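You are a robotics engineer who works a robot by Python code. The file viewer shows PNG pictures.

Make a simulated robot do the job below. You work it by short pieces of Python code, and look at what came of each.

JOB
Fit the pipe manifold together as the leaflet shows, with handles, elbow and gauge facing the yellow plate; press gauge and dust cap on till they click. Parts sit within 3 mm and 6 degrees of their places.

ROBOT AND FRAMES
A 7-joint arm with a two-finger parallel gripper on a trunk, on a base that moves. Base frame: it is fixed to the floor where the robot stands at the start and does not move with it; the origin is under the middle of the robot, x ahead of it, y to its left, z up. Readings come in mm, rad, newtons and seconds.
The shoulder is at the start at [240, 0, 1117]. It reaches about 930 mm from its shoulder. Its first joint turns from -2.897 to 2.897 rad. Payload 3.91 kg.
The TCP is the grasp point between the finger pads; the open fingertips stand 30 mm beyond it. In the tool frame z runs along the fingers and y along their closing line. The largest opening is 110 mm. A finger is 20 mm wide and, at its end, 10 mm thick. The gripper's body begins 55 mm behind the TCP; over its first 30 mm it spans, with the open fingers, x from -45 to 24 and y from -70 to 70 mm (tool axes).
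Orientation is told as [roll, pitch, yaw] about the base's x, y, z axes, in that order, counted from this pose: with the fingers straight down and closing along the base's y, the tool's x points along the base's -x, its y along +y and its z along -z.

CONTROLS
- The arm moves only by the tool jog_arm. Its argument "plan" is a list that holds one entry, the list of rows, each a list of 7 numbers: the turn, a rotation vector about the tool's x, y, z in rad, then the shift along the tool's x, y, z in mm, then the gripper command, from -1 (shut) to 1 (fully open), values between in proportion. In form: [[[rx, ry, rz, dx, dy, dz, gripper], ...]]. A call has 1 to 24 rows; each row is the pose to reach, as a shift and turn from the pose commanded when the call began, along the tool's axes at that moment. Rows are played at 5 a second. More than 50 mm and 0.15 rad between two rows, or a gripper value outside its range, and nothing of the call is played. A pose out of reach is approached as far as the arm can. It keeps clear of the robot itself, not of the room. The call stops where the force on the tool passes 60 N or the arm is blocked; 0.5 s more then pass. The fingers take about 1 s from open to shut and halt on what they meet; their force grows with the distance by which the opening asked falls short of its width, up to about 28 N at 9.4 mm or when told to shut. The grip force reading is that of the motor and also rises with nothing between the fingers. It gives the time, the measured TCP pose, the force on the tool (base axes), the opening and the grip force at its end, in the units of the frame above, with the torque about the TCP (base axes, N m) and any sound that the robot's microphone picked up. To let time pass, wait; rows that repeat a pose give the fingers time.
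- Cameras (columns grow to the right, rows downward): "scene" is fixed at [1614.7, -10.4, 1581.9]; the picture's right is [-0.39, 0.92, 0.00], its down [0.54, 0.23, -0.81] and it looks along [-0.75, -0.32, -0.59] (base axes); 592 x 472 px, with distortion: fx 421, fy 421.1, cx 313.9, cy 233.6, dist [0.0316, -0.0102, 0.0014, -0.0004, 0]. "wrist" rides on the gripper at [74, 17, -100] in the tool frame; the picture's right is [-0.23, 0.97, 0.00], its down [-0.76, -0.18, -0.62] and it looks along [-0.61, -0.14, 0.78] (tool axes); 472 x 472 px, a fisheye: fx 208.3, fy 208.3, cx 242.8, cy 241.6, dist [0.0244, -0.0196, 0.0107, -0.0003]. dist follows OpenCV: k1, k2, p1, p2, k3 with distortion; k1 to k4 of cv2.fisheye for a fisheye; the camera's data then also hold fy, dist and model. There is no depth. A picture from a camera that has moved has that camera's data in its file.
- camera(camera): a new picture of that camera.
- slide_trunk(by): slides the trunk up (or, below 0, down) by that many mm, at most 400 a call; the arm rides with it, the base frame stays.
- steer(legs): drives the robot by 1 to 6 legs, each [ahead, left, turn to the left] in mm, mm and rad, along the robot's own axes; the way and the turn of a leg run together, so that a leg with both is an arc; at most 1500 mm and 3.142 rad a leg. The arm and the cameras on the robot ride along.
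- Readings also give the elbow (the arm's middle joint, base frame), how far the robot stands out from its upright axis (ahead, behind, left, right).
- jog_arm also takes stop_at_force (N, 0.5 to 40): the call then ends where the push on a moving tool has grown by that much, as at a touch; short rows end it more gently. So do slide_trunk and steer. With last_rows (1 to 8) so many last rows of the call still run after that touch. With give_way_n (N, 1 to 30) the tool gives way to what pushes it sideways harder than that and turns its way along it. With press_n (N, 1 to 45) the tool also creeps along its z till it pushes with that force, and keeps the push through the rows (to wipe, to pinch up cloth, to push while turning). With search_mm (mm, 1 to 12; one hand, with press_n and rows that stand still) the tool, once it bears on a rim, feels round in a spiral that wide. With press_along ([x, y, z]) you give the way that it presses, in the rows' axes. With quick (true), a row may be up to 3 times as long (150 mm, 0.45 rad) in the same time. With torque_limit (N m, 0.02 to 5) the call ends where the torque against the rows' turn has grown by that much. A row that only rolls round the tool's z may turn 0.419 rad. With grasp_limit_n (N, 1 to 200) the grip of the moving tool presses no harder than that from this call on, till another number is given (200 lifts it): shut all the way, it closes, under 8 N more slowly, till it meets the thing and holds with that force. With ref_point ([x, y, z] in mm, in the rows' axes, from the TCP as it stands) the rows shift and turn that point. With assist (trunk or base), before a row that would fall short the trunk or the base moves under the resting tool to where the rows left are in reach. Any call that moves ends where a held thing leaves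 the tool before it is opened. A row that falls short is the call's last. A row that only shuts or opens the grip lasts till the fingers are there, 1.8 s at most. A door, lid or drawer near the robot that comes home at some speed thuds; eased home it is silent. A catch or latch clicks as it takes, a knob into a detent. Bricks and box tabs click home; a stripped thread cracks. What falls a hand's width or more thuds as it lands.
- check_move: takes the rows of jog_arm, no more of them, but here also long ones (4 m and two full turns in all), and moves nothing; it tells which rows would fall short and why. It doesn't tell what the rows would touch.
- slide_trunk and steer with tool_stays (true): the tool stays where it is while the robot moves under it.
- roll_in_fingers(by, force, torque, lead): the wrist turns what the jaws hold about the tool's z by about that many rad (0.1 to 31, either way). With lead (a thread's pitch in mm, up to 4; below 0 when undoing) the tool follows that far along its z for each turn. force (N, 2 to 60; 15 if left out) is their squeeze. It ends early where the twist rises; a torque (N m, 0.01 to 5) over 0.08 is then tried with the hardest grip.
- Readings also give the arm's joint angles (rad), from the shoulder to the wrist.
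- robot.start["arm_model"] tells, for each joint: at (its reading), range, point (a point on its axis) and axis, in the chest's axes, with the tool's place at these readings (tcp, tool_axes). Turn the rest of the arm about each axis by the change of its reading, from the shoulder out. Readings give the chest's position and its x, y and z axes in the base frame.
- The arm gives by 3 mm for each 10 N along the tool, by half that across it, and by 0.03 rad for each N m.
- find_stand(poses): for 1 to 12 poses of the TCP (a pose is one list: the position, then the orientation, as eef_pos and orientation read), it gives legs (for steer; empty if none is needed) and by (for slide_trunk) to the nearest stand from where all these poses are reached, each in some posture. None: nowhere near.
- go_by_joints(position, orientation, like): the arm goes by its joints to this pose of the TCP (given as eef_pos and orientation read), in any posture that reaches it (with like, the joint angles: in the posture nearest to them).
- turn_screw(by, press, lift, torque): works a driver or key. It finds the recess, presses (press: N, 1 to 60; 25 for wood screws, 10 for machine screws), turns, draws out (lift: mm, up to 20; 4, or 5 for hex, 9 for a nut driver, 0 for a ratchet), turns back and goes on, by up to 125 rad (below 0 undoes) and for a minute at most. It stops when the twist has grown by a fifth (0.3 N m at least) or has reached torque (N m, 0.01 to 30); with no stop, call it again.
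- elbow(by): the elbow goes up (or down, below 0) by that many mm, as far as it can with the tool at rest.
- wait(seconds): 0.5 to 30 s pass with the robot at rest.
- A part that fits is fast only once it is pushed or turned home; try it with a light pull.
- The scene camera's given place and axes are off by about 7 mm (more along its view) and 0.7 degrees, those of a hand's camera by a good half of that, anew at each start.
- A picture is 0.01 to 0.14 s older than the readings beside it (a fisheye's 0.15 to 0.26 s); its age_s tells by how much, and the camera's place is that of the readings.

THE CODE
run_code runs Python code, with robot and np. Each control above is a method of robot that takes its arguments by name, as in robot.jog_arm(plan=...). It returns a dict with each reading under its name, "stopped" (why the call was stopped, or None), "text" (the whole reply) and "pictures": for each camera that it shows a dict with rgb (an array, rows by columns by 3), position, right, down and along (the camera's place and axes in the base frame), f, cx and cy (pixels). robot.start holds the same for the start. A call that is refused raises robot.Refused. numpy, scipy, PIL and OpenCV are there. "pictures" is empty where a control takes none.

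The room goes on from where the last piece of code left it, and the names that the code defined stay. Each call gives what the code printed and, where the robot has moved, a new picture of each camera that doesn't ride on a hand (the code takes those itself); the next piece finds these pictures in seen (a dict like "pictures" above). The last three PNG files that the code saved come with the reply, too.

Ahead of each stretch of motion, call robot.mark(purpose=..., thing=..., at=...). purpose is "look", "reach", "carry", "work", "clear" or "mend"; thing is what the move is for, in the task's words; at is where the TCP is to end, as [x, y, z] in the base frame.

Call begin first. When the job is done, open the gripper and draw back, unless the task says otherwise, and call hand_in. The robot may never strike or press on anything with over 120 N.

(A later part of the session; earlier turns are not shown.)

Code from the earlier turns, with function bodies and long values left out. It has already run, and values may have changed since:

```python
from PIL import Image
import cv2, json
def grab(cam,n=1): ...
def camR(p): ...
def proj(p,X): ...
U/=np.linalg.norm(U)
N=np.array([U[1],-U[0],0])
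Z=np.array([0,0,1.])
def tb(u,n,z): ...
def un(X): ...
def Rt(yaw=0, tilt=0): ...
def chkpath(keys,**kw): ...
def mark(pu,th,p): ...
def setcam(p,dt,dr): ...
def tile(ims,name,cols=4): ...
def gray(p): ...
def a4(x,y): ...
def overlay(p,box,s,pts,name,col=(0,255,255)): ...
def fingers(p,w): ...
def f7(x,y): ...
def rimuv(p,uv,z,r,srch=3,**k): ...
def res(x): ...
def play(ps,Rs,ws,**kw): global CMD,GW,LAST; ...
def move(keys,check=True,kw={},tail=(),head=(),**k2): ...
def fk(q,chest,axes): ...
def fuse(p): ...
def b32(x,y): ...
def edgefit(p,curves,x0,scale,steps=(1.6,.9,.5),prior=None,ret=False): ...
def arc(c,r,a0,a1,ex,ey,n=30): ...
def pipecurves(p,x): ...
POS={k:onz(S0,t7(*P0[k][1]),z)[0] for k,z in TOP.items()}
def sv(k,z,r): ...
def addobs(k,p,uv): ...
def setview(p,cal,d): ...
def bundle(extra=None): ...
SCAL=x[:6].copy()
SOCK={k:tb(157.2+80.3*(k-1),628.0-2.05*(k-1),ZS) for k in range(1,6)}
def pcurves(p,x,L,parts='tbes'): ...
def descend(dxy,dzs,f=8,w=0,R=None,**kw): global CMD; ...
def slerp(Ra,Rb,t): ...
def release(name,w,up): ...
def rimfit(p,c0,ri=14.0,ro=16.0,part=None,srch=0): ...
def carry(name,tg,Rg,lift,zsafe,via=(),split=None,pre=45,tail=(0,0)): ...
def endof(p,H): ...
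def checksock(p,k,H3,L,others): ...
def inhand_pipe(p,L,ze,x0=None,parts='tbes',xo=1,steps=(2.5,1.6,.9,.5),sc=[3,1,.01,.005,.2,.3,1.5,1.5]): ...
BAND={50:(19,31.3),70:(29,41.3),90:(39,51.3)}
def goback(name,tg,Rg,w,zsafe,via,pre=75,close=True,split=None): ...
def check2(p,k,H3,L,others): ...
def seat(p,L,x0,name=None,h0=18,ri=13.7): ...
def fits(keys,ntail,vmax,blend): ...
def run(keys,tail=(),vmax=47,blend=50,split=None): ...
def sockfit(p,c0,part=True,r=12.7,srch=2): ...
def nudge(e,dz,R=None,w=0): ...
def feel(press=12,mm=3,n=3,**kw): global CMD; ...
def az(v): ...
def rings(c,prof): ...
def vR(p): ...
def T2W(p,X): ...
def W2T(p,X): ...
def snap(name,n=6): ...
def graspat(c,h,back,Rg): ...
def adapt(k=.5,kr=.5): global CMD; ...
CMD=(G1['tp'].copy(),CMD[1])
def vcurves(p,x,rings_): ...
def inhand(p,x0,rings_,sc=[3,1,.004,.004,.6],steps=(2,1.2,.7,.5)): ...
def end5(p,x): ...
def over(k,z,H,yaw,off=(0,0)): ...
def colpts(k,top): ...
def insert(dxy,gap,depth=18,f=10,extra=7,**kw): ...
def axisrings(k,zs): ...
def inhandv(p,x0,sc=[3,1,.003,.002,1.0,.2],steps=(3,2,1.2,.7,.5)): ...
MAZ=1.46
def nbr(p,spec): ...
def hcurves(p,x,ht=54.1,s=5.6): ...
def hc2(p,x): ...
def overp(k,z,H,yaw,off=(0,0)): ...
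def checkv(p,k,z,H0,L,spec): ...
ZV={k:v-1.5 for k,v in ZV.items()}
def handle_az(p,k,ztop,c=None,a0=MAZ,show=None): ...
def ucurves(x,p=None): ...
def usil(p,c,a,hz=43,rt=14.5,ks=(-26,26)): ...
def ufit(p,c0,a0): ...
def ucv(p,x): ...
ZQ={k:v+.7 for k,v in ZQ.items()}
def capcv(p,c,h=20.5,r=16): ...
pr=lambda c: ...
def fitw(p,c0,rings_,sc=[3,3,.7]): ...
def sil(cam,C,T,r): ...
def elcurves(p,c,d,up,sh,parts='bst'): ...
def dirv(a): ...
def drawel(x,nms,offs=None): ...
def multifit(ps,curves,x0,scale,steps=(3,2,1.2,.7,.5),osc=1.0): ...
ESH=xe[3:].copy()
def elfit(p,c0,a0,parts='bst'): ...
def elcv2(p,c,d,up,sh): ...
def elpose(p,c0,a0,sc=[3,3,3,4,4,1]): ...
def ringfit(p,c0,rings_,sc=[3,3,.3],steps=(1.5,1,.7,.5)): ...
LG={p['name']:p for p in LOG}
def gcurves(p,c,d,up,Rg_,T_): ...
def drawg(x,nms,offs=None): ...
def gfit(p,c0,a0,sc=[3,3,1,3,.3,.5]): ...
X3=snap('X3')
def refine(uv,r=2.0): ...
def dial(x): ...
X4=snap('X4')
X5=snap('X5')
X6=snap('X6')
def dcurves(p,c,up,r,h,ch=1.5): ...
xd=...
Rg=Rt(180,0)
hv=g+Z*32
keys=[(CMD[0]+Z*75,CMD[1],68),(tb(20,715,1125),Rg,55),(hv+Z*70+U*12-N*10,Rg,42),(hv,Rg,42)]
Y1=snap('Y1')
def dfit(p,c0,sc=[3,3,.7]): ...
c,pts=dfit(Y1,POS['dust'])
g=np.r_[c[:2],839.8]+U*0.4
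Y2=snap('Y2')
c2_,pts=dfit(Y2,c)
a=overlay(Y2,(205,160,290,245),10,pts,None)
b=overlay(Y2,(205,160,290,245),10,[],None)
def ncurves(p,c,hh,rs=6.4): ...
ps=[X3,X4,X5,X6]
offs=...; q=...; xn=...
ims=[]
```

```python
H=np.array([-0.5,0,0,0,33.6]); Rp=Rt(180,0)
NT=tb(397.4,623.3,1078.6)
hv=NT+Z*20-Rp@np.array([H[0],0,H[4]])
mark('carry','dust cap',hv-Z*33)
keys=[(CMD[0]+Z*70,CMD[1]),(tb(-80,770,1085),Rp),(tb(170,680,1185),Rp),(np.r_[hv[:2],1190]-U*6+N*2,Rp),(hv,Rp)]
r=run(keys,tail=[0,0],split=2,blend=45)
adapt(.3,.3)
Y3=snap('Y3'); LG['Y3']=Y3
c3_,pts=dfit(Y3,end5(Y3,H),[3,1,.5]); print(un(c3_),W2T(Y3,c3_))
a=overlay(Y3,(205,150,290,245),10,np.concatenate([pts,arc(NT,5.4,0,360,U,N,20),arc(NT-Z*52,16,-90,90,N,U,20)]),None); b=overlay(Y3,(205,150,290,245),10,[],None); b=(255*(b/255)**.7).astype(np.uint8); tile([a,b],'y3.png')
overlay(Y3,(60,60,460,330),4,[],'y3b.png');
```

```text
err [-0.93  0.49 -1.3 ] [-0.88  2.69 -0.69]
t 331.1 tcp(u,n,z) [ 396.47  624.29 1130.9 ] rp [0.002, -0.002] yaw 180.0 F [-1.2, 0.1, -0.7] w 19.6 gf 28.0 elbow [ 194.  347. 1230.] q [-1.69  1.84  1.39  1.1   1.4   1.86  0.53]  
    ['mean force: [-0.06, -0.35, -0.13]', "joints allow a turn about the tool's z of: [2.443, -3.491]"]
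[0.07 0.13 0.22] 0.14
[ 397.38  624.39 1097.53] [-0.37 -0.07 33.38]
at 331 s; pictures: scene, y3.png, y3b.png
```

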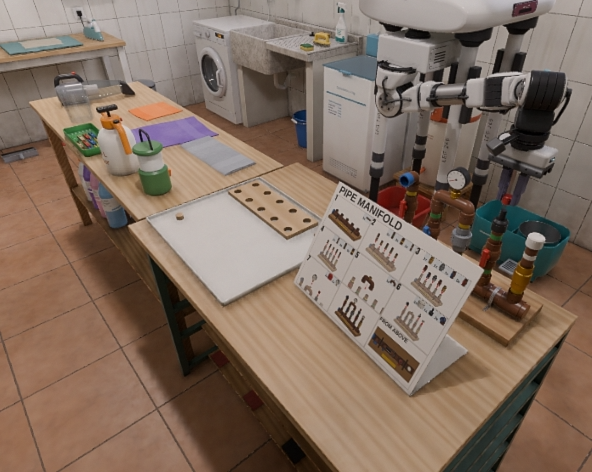

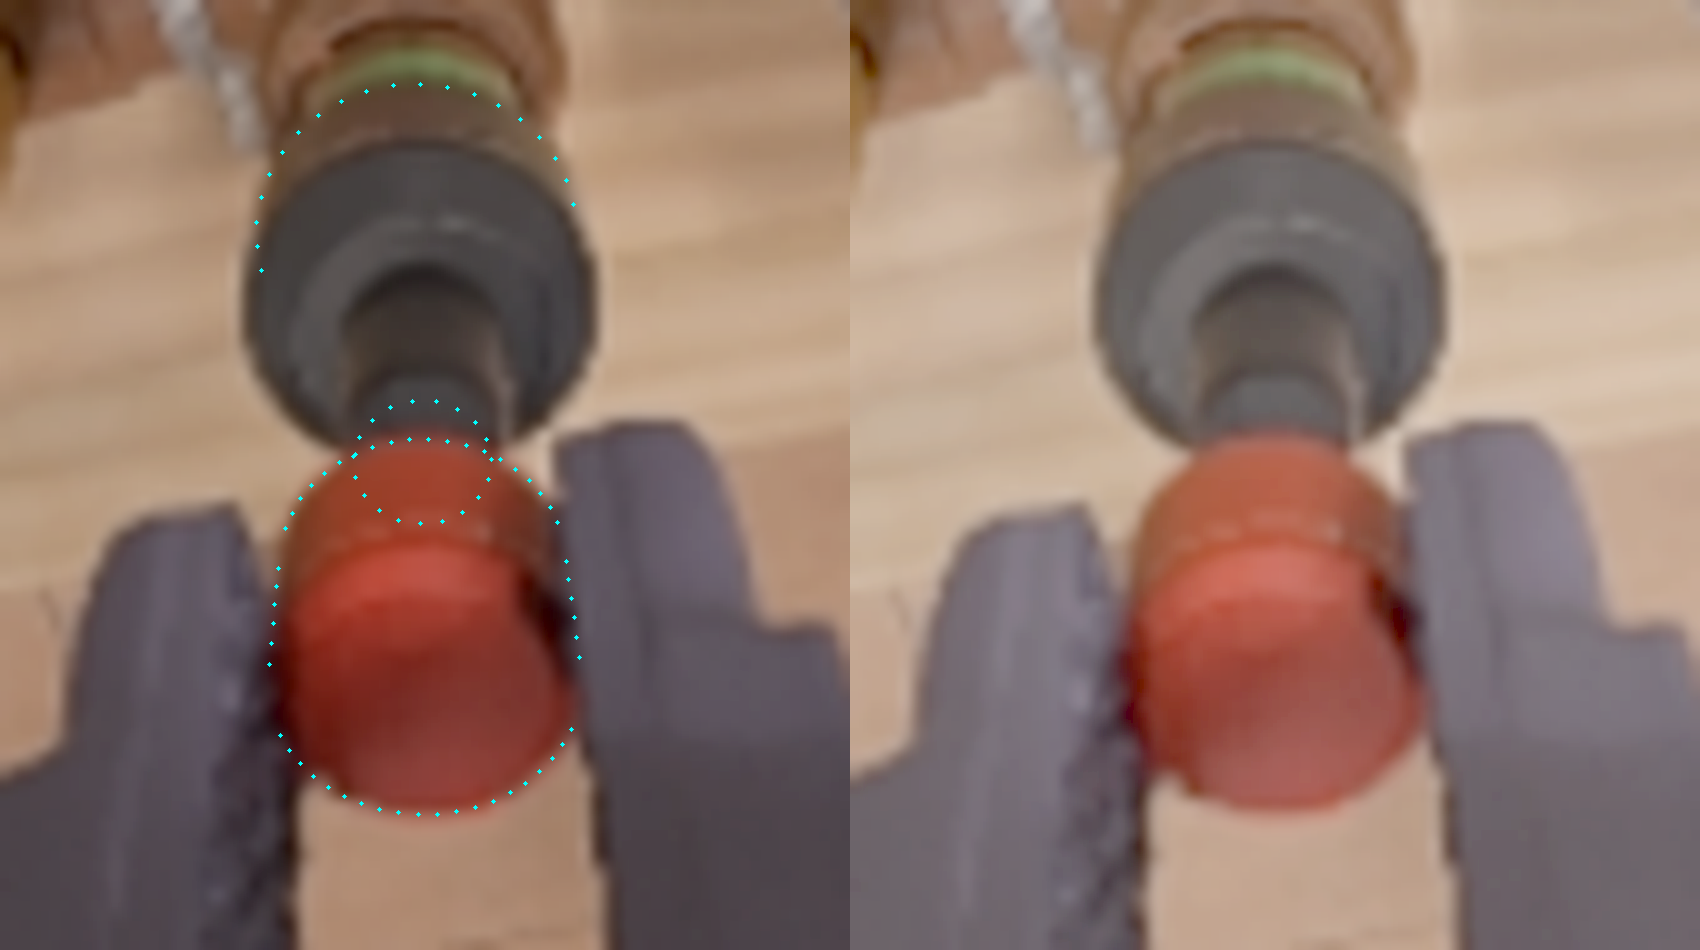

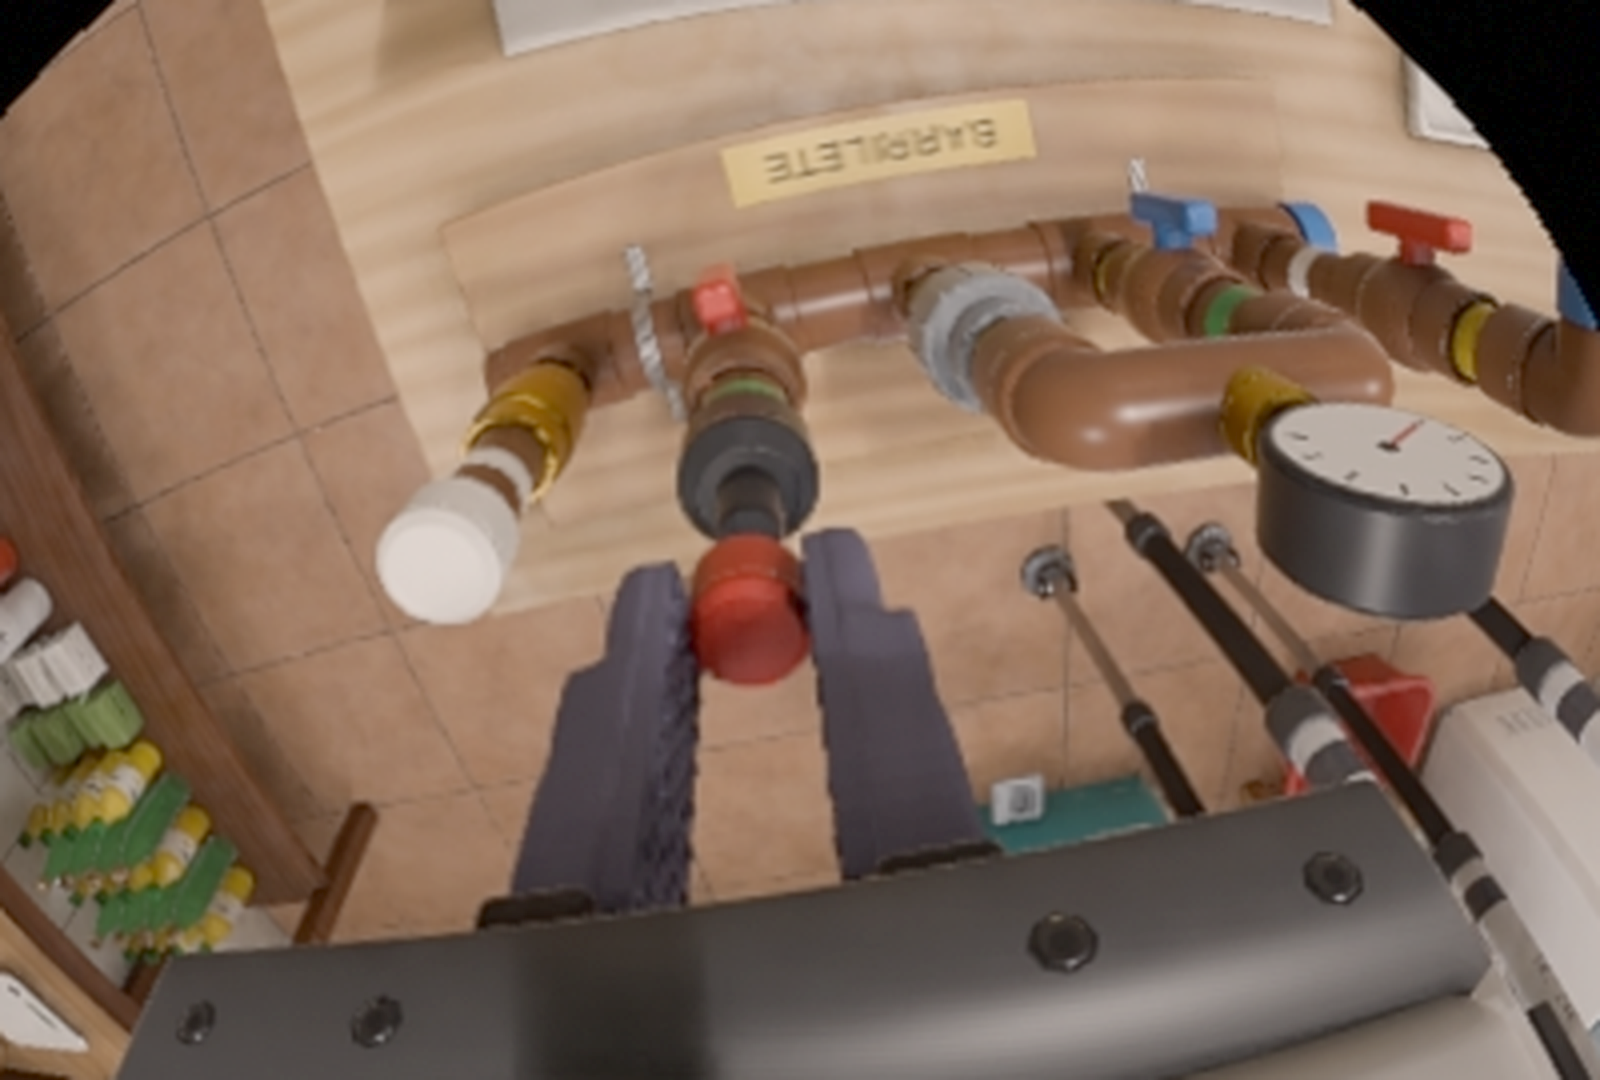

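```python
def ncv2(p,x):
    c=tb(*x[:3]); up=Z+U*x[7]+N*x[8]; hh,rs,hs,rt=x[3],x[4],x[5],x[6]
    cam=p['position']; v=cam-c; a0=np.degrees(np.arctan2(v@U,v@N)); out=[]
    if p is not Y3:
        out=sil(cam,c+up*np.linspace(2,18,8)[:,None],np.tile(up,(8,1)),16)
        out+=[arc(c+up*hh,rt,0,360,N,U,24)]
        out+=[arc(c+up*hs,16,a0+100,a0+135,N,U,8),arc(c+up*hs,16,a0-135,a0-100,N,U,8)]
    else:
        out+=[arc(c+up*hh,rt,a0-60,a0+60,N,U,16),arc(c+up*hs,16,a0-135,a0+135,N,U,50)]
    out+=[arc(c,16,a0-60,a0+60,N,U,20),arc(c+up*30.5,rs,a0-60,a0+60,N,U,12)]
    out+=sil(cam,c+up*np.linspace(hh-12,hh-3,6)[:,None],np.tile(up,(6,1)),rs)
    return out
ps=[X3,X4,X6,Y3]
xn,offs,q=multifit(ps,lambda x,p:ncv2(p,x),np.array([397.2,624,1026.8,52,6.35,24,5.5,0,.02]),[3,3,2,2,.5,2,1,.02,.02],steps=(1.5,1,.7,.5),osc=1)
print(xn.round(3),offs.round(1),q)
top=tb(*xn[:3])+(Z+U*xn[7]+N*xn[8])*xn[3]+offs[-1]; print('top in Y3',un(top),'cap',un(c3_))
ims=[]
for i,p in enumerate(ps):
    uv=proj(p,tb(398,623,1050))[0]; hw=30
    box=(int(uv[0])-hw,int(uv[1])-hw,int(uv[0])+hw,int(uv[1])+hw)
    ims.append(overlay(p,box,600/(2*hw),np.concatenate(ncv2(p,xn))+offs[i],None))
tile(ims,'a.png',2)
```

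```text
[ 396.8   624.38 1026.29   54.31    6.33   24.83    5.89   -0.04    0.01] [[-0.5  0.1 -0. ]
 [-0.3  0.1  0.3]
 [-0.2 -0.8 -0.7]
 [ 1.   0.5  0.3]] 0.1694919217336216
top in Y3 [ 395.7   625.8  1080.88] cap [ 397.38  624.39 1097.53]
at 331 s; pictures: a.png
```

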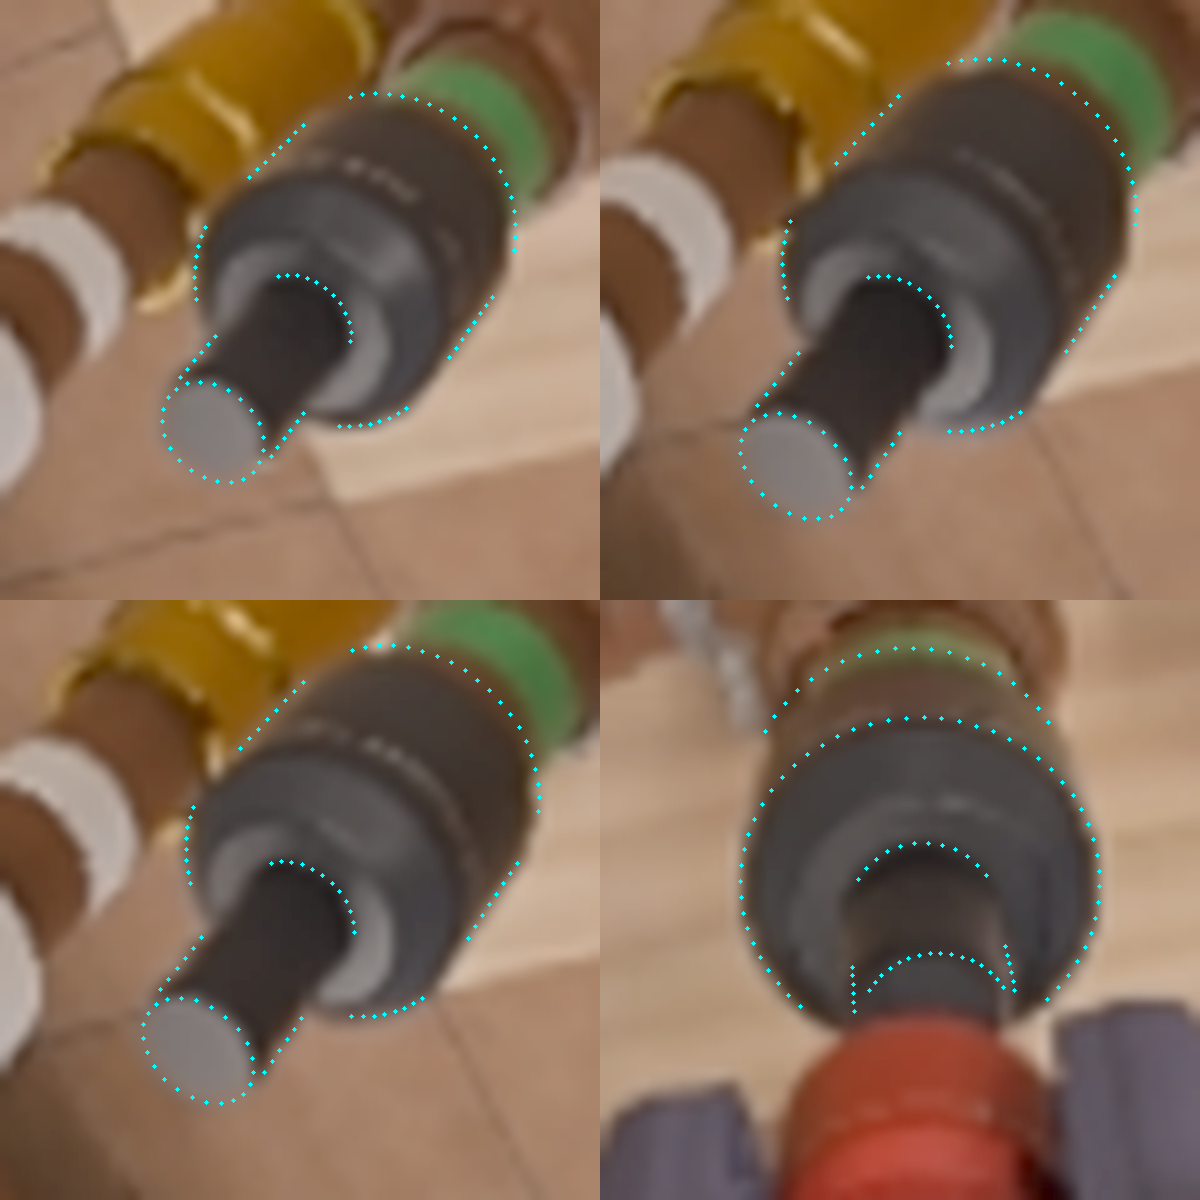

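```python
mark('work','dust cap',NT+Z*(33.5-13))
r=insert(tb(-.5,.3,0),19,depth=13,f=9,extra=9)
print('cap bottom z',r['eef_pos'][2]-33.4)
Y4=snap('Y4'); LG['Y4']=Y4
c4_,pts=dfit(Y4,end5(Y4,H),[3,1,.5]); print(un(c4_),W2T(Y4,c4_))
a=overlay(Y4,(205,150,290,245),10,[],None)
S8=grab('scene',8); S8['pos0']=S8['position'].copy(); S8['R0']=camR(S8); setcam(S8,SCAL[:3],SCAL[3:])
uv=proj(S8,NT)[0].astype(int); b=overlay(S8,(uv[0]-35,uv[1]-35,uv[0]+35,uv[1]+40),12,[],None); tile([a,b],'y4.png')
```

```text
t 334.3 tcp(u,n,z) [ 396.66  625.76 1098.6 ] rp [0.002, -0.002] yaw 180.0 F [-1.3, 0.1, 1.4] w 19.6 gf 28.2 elbow [ 200.  337. 1212.] q [-1.71  1.8   1.41  1.16  1.42  1.81  0.51] STOP stopped in row 14: the force on the tool changed by as much as was asked; the commanded pose now lies on the row's line, as far along as the tool got
    ["joints allow a turn about the tool's z of: [2.443, -3.491]", 'heard: snap', "stopped in row 14: the force on the tool changed by as much as was asked; the commanded pose now lies on the row's line, as far along as the tool got"]
cap bottom z 1065.1999999999998
[0.02 0.86 1.28] 0.15
[ 397.24  625.92 1066.29] [ 0.36 -0.02 32.32]
at 334 s; pictures: scene, y4.png
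```

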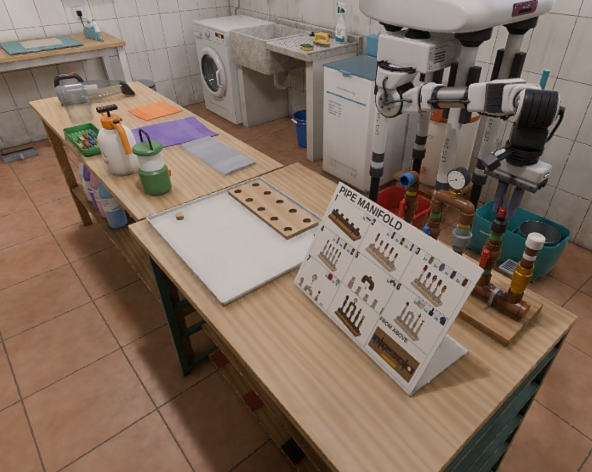

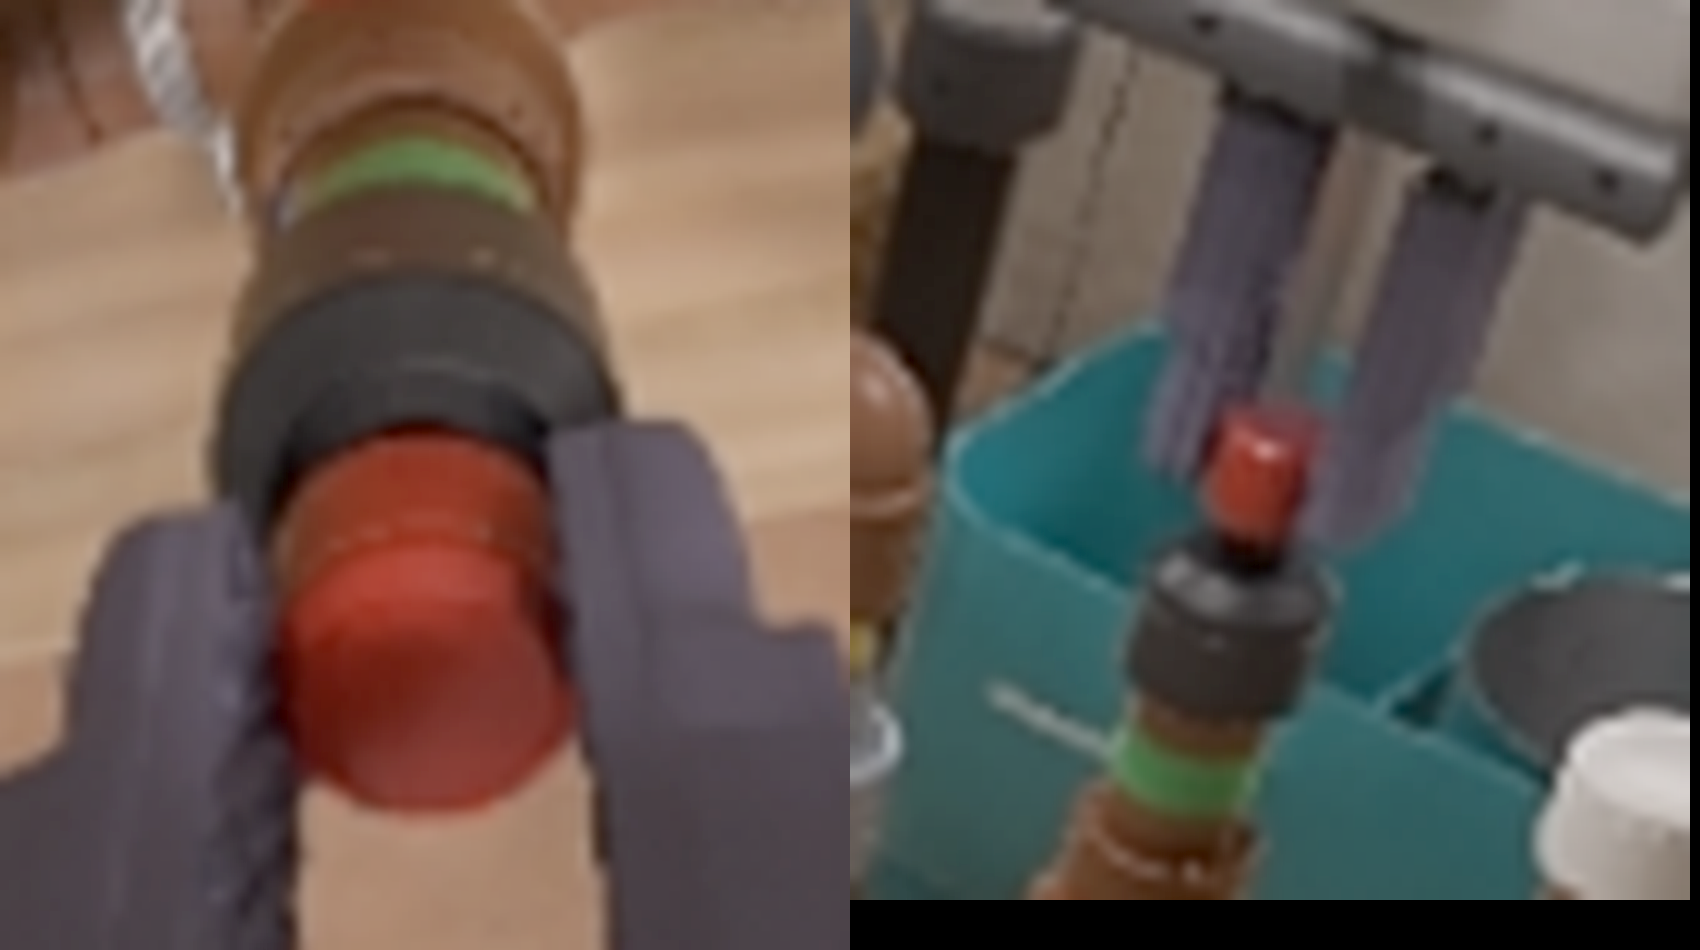

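```python
mark('work','dust cap',CMD[0]+Z*4)
Pseat=CMD
r=play([CMD[0]+Z*d for d in (1,2.2,3.4,4.5,4.5)],[CMD[1]]*5,[0]*5,stop_at_force=4)
Y5=snap('Y5'); LG['Y5']=Y5
box=(190,130,300,250)
a=overlay(Y4,box,6,[],None); b=overlay(Y5,box,6,[],None)
d=np.clip(128+3*(Y5['rgb'].astype(int)-Y4['rgb']),0,255).astype(np.uint8)
tile([a,b,np.array(Image.fromarray(d).crop(box).resize((660,720),Image.LANCZOS))],'y5.png',3)
```

```text
err [-0.11 -0.99 -1.9 ] [-2.4   2.78 -0.48]
t 335.5 tcp(u,n,z) [ 396.51  623.26 1101.2 ] rp [0.004, -0.002] yaw 180.0 F [0.3, 0.9, -0.2] w 19.6 gf 27.7 elbow [ 199.  336. 1215.] q [-1.71  1.8   1.4   1.16  1.42  1.81  0.51]  
    ["joints allow a turn about the tool's z of: [2.443, -3.491]"]
at 336 s; pictures: scene, y5.png
```

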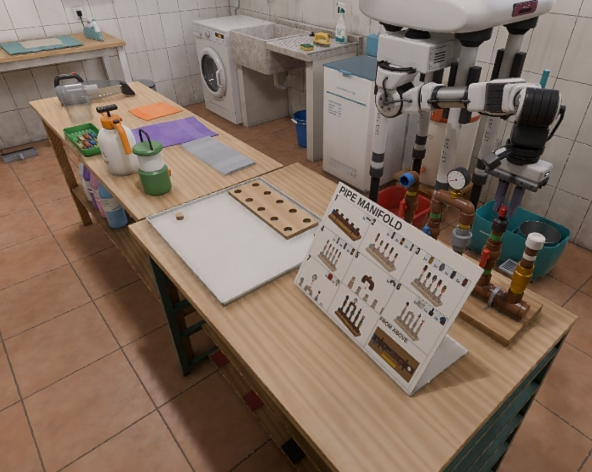

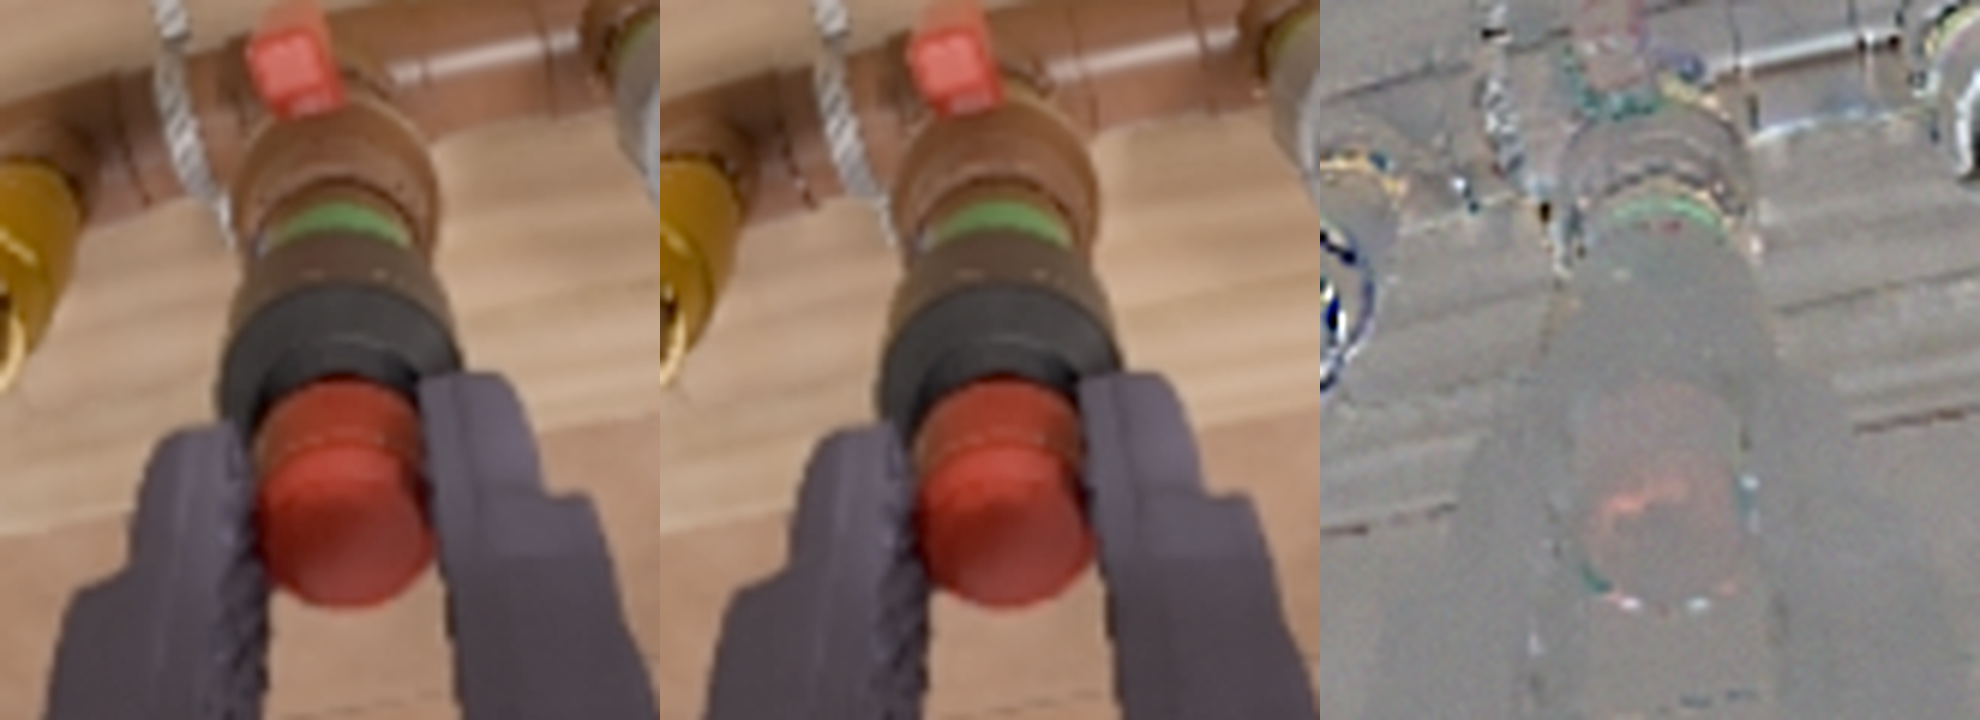

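```python
mark('work','dust cap',Pseat[0])
r=descend(tb(0,0,0),[1.5,3,4.5,6,7.5,9,10.5,12],f=8)
assert r['stopped'] and r['eef_pos'][2]<1100.5
end=tb(330,600,1235)
mark('clear','dust cap',end)
play([CMD[0]],[CMD[1]],[42]); adapt(.5,.3)
r=run([(CMD[0]+Z*100,CMD[1],60),(end,Rt(180,0),110)],tail=[110,110],blend=40)
Z1=snap('Z1',10); LG['Z1']=Z1
overlay(Z1,(110,70,370,260),7,[],'z1.png')
S9=grab('scene',12); S9['pos0']=S9['position'].copy(); S9['R0']=camR(S9); setcam(S9,SCAL[:3],SCAL[3:])
overlay(S9,(380,150,570,340),7,[],'z2.png');
```

```text
t 337.5 tcp(u,n,z) [ 397.45  624.01 1098.7 ] rp [0.002, -0.002] yaw 180.0 F [1.0, 0.3, 2.3] w 19.6 gf 27.9 elbow [ 197.  339. 1215.] q [-1.71  1.8   1.41  1.16  1.42  1.81  0.51] STOP stopped in row 7: the force on the tool changed by as much as was asked; the commanded pose now lies on the row's line, as far along as the tool got
    ["joints allow a turn about the tool's z of: [2.443, -3.491]", "stopped in row 7: the force on the tool changed by as much as was asked; the commanded pose now lies on the row's line, as far along as the tool got"]
  err [ 1.28  0.66 -1.9 ] [-0.62  1.88 -0.49]
t 338.2 tcp(u,n,z) [ 397.91  624.91 1096.8 ] rp [0.002, -0.002] yaw 180.0 F [0.1, 0.5, 0.0] w 41.6 gf 0.1 elbow [ 197.  339. 1215.] q [-1.72  1.8   1.41  1.17  1.42  1.81  0.51]  
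    ['mean force: [-0.33, -0.01, 1.3]', "joints allow a turn about the tool's z of: [2.443, -3.491]"]
Traceback (most recent call last):
  File "code141", line 8, in <module>
    r=run([(CMD[0]+Z*100,CMD[1],60),(end,Rt(180,0),110)],tail=[110,110],blend=40)
  File "code41", line 7, in run
    if o: return move(keys,tail=tail,**o)
                 ~~~~^^^^^^^^^^^^^^^^^^^^
  File "code15", line 17, in move
    assert t.startswith('every row'),t
           ~~~~~~~~~~~~^^^^^^^^^^^^^
AssertionError: would fall short: row 7, 8 (row 7: the arm would meet the robot's body; short by 3.0 mm and 0.0 rad; another posture of the arm reaches the last pose; with assist the robot looks for a place from which the rows are in reach)
at 338 s; pictures: scene
```

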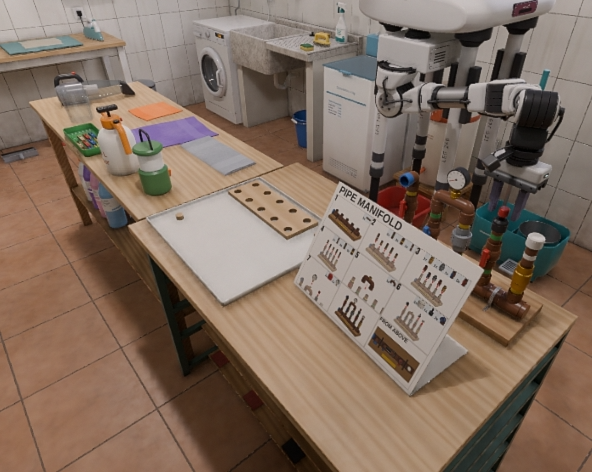

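```python
for end in (tb(385,632,1240),tb(398,630,1230),tb(398,630,1210)):
    keys=[(CMD[0]+Z*70,CMD[1],60),(end,Rt(180,0),110)]
    n_,t=chkpath(keys); print(un(end),t)
    if t.startswith('every'): break
mark('clear','dust cap',end)
r=run(keys,tail=[110,110],blend=35,vmax=35)
Z1=snap('Z1',10); LG['Z1']=Z1
overlay(Z1,(160,90,410,260),7,[],'z1.png')
S9=grab('scene',12); S9['pos0']=S9['position'].copy(); S9['R0']=camR(S9); setcam(S9,SCAL[:3],SCAL[3:])
overlay(S9,(380,150,570,340),7,[],'z2.png');
```

```text
[ 385.  632. 1240.] would fall short: row 5, 6 (row 5: the arm would meet the robot's body; short by 4.0 mm and 0.0 rad; another posture of the arm reaches the last pose; with assist the robot looks for a place from which the rows are in reach)
[ 398.  630. 1230.] would fall short: row 6 (row 6: the arm would meet the robot's body; short by 3.0 mm and 0.0 rad; another posture of the arm reaches the last pose; with assist the robot looks for a place from which the rows are in reach)
[ 398.  630. 1210.] every row is in reach
  err [ 1.22 -0.72 -1.9 ] [-3.58 -0.43  0.3 ]
t 339.9 tcp(u,n,z) [ 399.22  629.28 1208.1 ] rp [0.003, 0.002] yaw 180.0 F [-0.3, -0.1, 0.5] w 109.8 gf 0.1 elbow [ 177.  383. 1270.] q [-1.58  1.96  1.37  0.87  1.38  1.97  0.63]  
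    ['mean force: [0.33, 0.08, 0.22]', "joints allow a turn about the tool's z of: [2.269, -0.524]"]
at 340 s; pictures: scene, z1.png, z2.png
```

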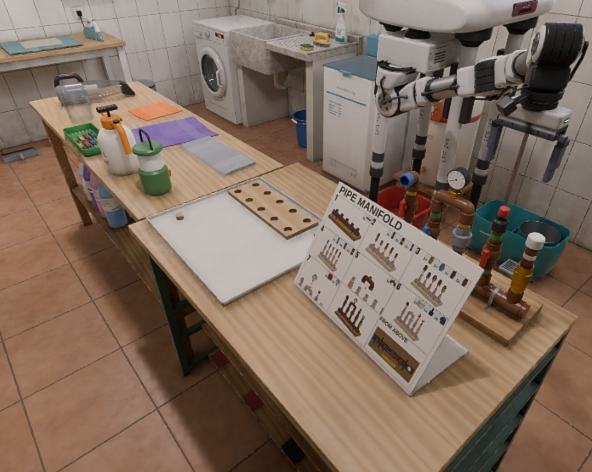

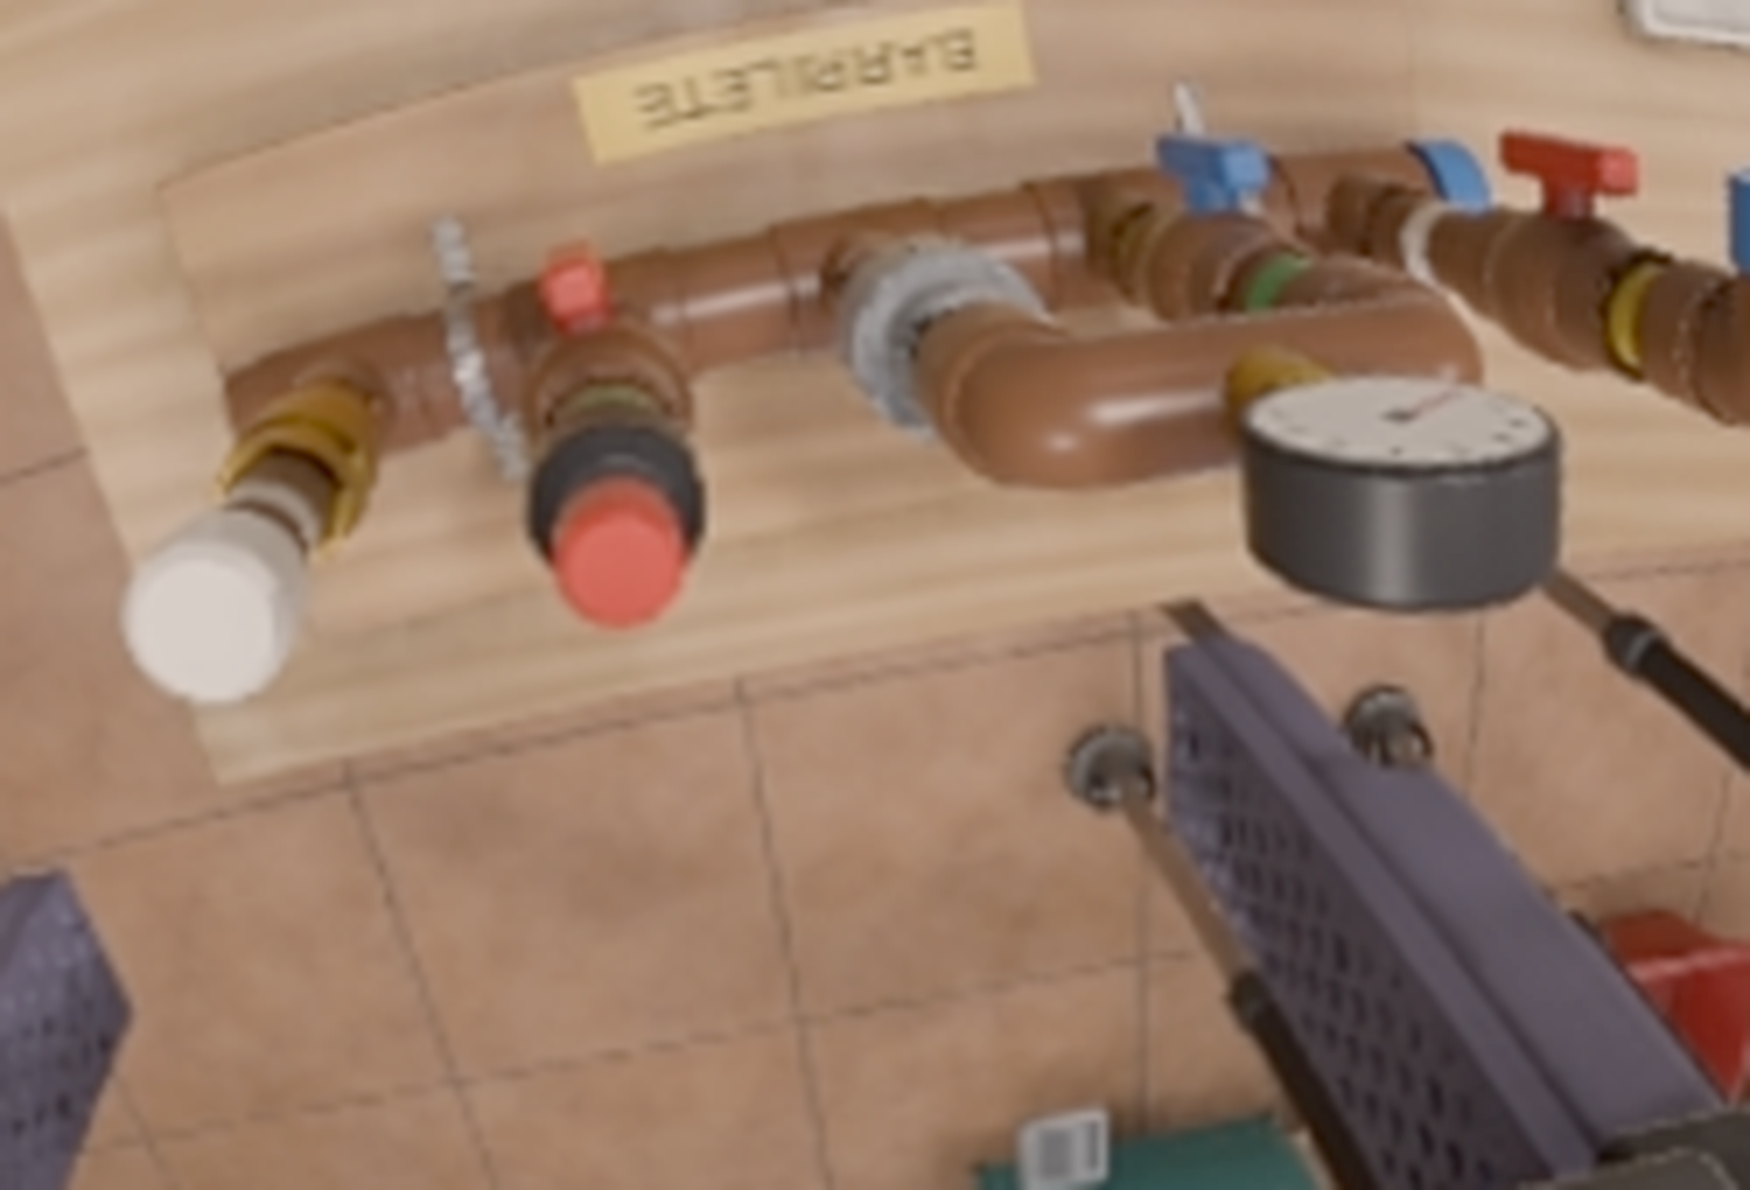

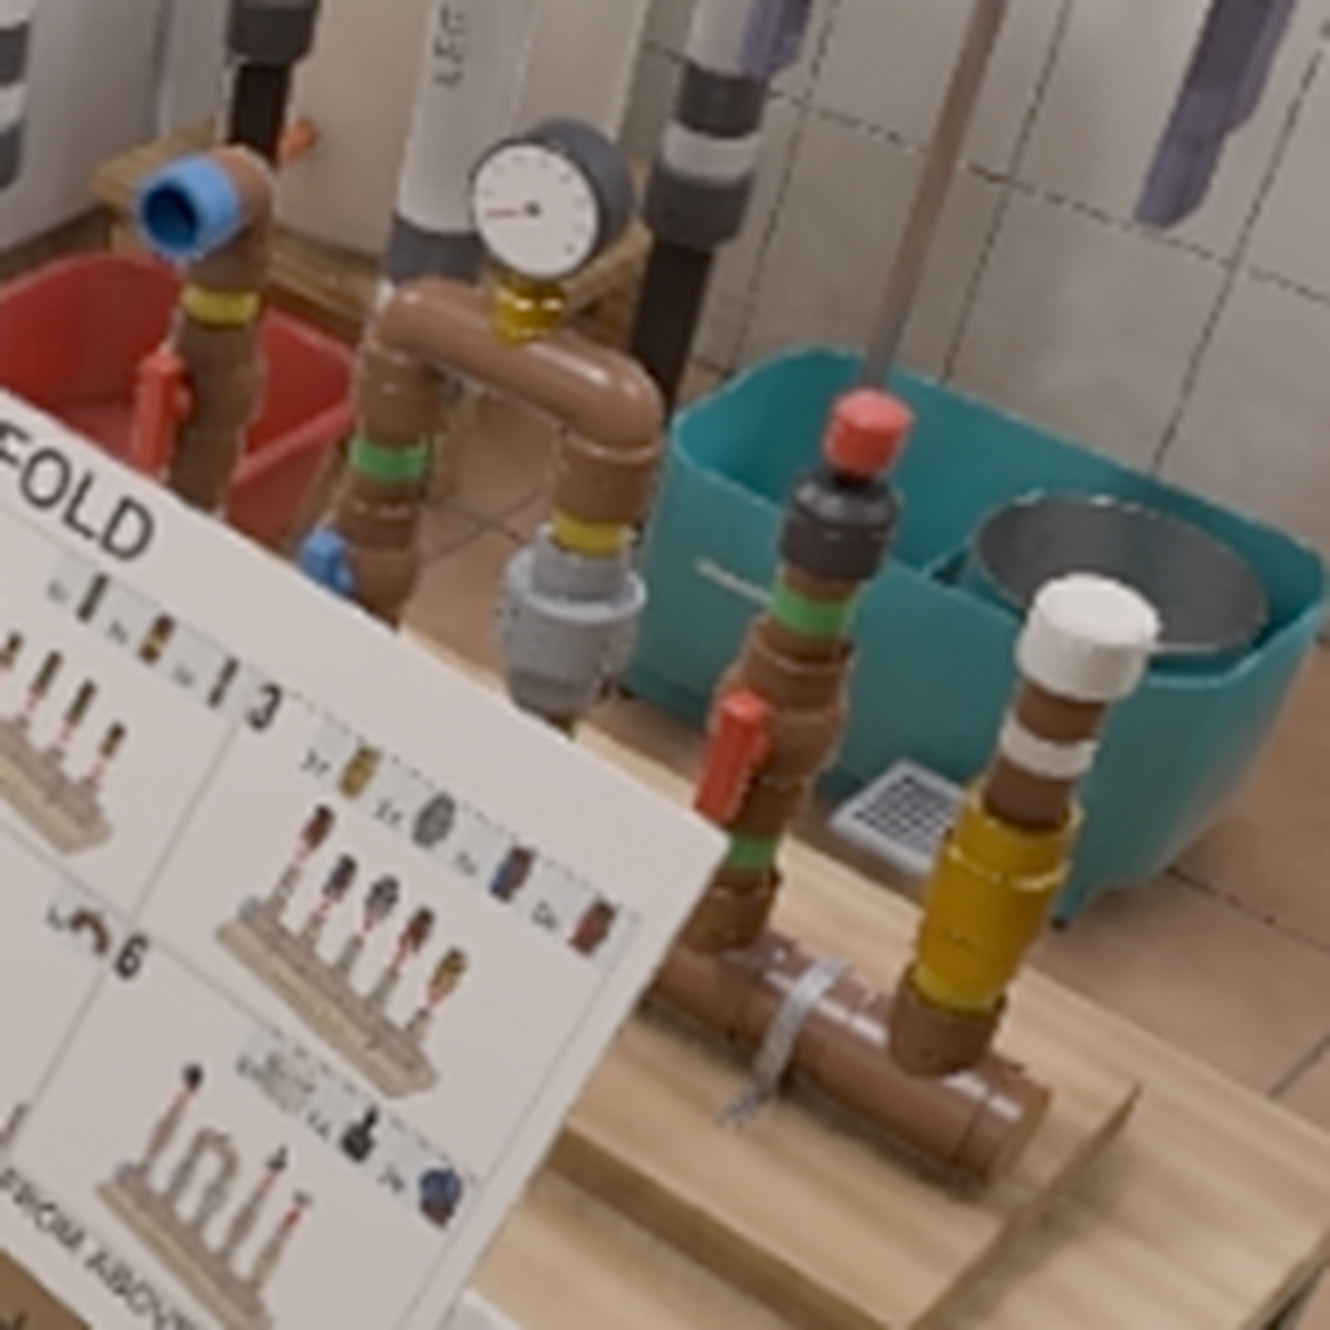

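```python
print(ZV)
ims=[]
def colc(p,k):
    L={1:50,2:70,4:70}[k]; b=BAND[L]; zb=ZQ[k]-L
    if k==1: c,_=ringfit(p,np.r_[SOCK[1][:2],873.8],[(39,12.5,-45,45),(51.3,12.5,-45,45)],[3,3,.05])
    else: c,_=ringfit(p,np.r_[SOCK[k][:2],zb],[(b[0],12.5,-50,50)],[3,3,.05])
    return c
for p,ks in ((X6,(1,2,4)),(Y3,(1,2,4)),(Y5,(2,4)),(Z1,(1,2,4))):
    print(p['name'])
    for k in ks:
        c=colc(p,k); ims.append(cv2.resize(handle_az(p,k,{1:1010.8,2:970.8,4:990.8}[k],c=np.r_[c[:2],0]),(320,320)))
tile(ims,'hd.png',6)
for p in (Y3,Z1):
    cg_,ag_,_=gfit(p,tb(277.5,626,1109),MAZ); print(p['name'],'gauge',un(cg_),round(ag_-MAZ,1))
ims=[]
for p in (X3,X6):
    cv=lambda x:elcurves(p,tb(157+x[0],628+x[1],1026.8+x[2]),dirv(MAZ+x[3]),Z,ESH,'bt')
    x,q=edgefit(p,cv,np.zeros(4),[3,3,2,4],steps=(2,1.2,.7,.5)); print(p['name'],'elbow',x.round(1),round(q,2))
    uv=proj(p,tb(157,645,1060))[0].astype(int); ims.append(overlay(p,(uv[0]-45,uv[1]-45,uv[0]+45,uv[1]+45),6,np.concatenate(cv(x)),None))
cv=lambda x:elcurves(S9,tb(157+x[0],628+x[1],1026.8+x[2]),dirv(MAZ+x[3]),Z,ESH,'bt')
uv=proj(S9,tb(157,645,1060))[0].astype(int); ims.append(overlay(S9,(uv[0]-22,uv[1]-22,uv[0]+23,uv[1]+23),12,np.concatenate(cv(np.zeros(4))),None))
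tile(ims,'el.png')
```

```text
{1: 1010.1, 2: 970.1, 3: 990.1, 4: 990.1, 5: 970.1}
X6
   [156.63 627.77 873.8 ] 0.17
col 1 handle off by deg -2.5 0.5 0.22
   [237.9  627.49 953.8 ] 0.19
col 2 handle off by deg -3.0 0.3 0.22
   [396.81 623.55 973.8 ] 0.05
col 4 handle off by deg 3.0 0.6 0.1
Y3
   [157.41 627.72 873.8 ] 0.17
col 1 handle off by deg -4.2 0.5 0.14
   [237.56 627.21 953.8 ] 0.07
col 2 handle off by deg -3.2 -0.4 0.1
   [399.29 624.03 973.8 ] 0.22
col 4 handle off by deg -2.8 0.1 0.2
Y5
   [236.46 625.35 953.8 ] 0.05
col 2 handle off by deg -3.0 -0.5 0.13
   [396.5  622.28 973.8 ] 0.11
col 4 handle off by deg 2.7 0.6 0.18
Z1
   [158.09 626.4  873.8 ] 0.17
col 1 handle off by deg -2.3 0.4 0.12
   [238.52 630.33 953.8 ] 0.22
col 2 handle off by deg -3.0 -4.5 0.14
   [399.78 625.17 973.8 ] 0.17
col 4 handle off by deg -3.2 -2.4 0.21
[ 1.46  1.83 -0.   -0.4   0.27 -0.39] 0.18
Y3 gauge [ 278.96  627.83 1109.  ] -0.4
[1.63 0.6  0.14 0.94 0.14 0.21] 0.13
Z1 gauge [ 279.13  626.6  1109.14] 0.9
X3 elbow [1.4 0.8 0.7 1.5] 0.13
X6 elbow [0.2 1.7 0.5 1.1] 0.16
at 340 s; pictures: hd.png, el.png
```

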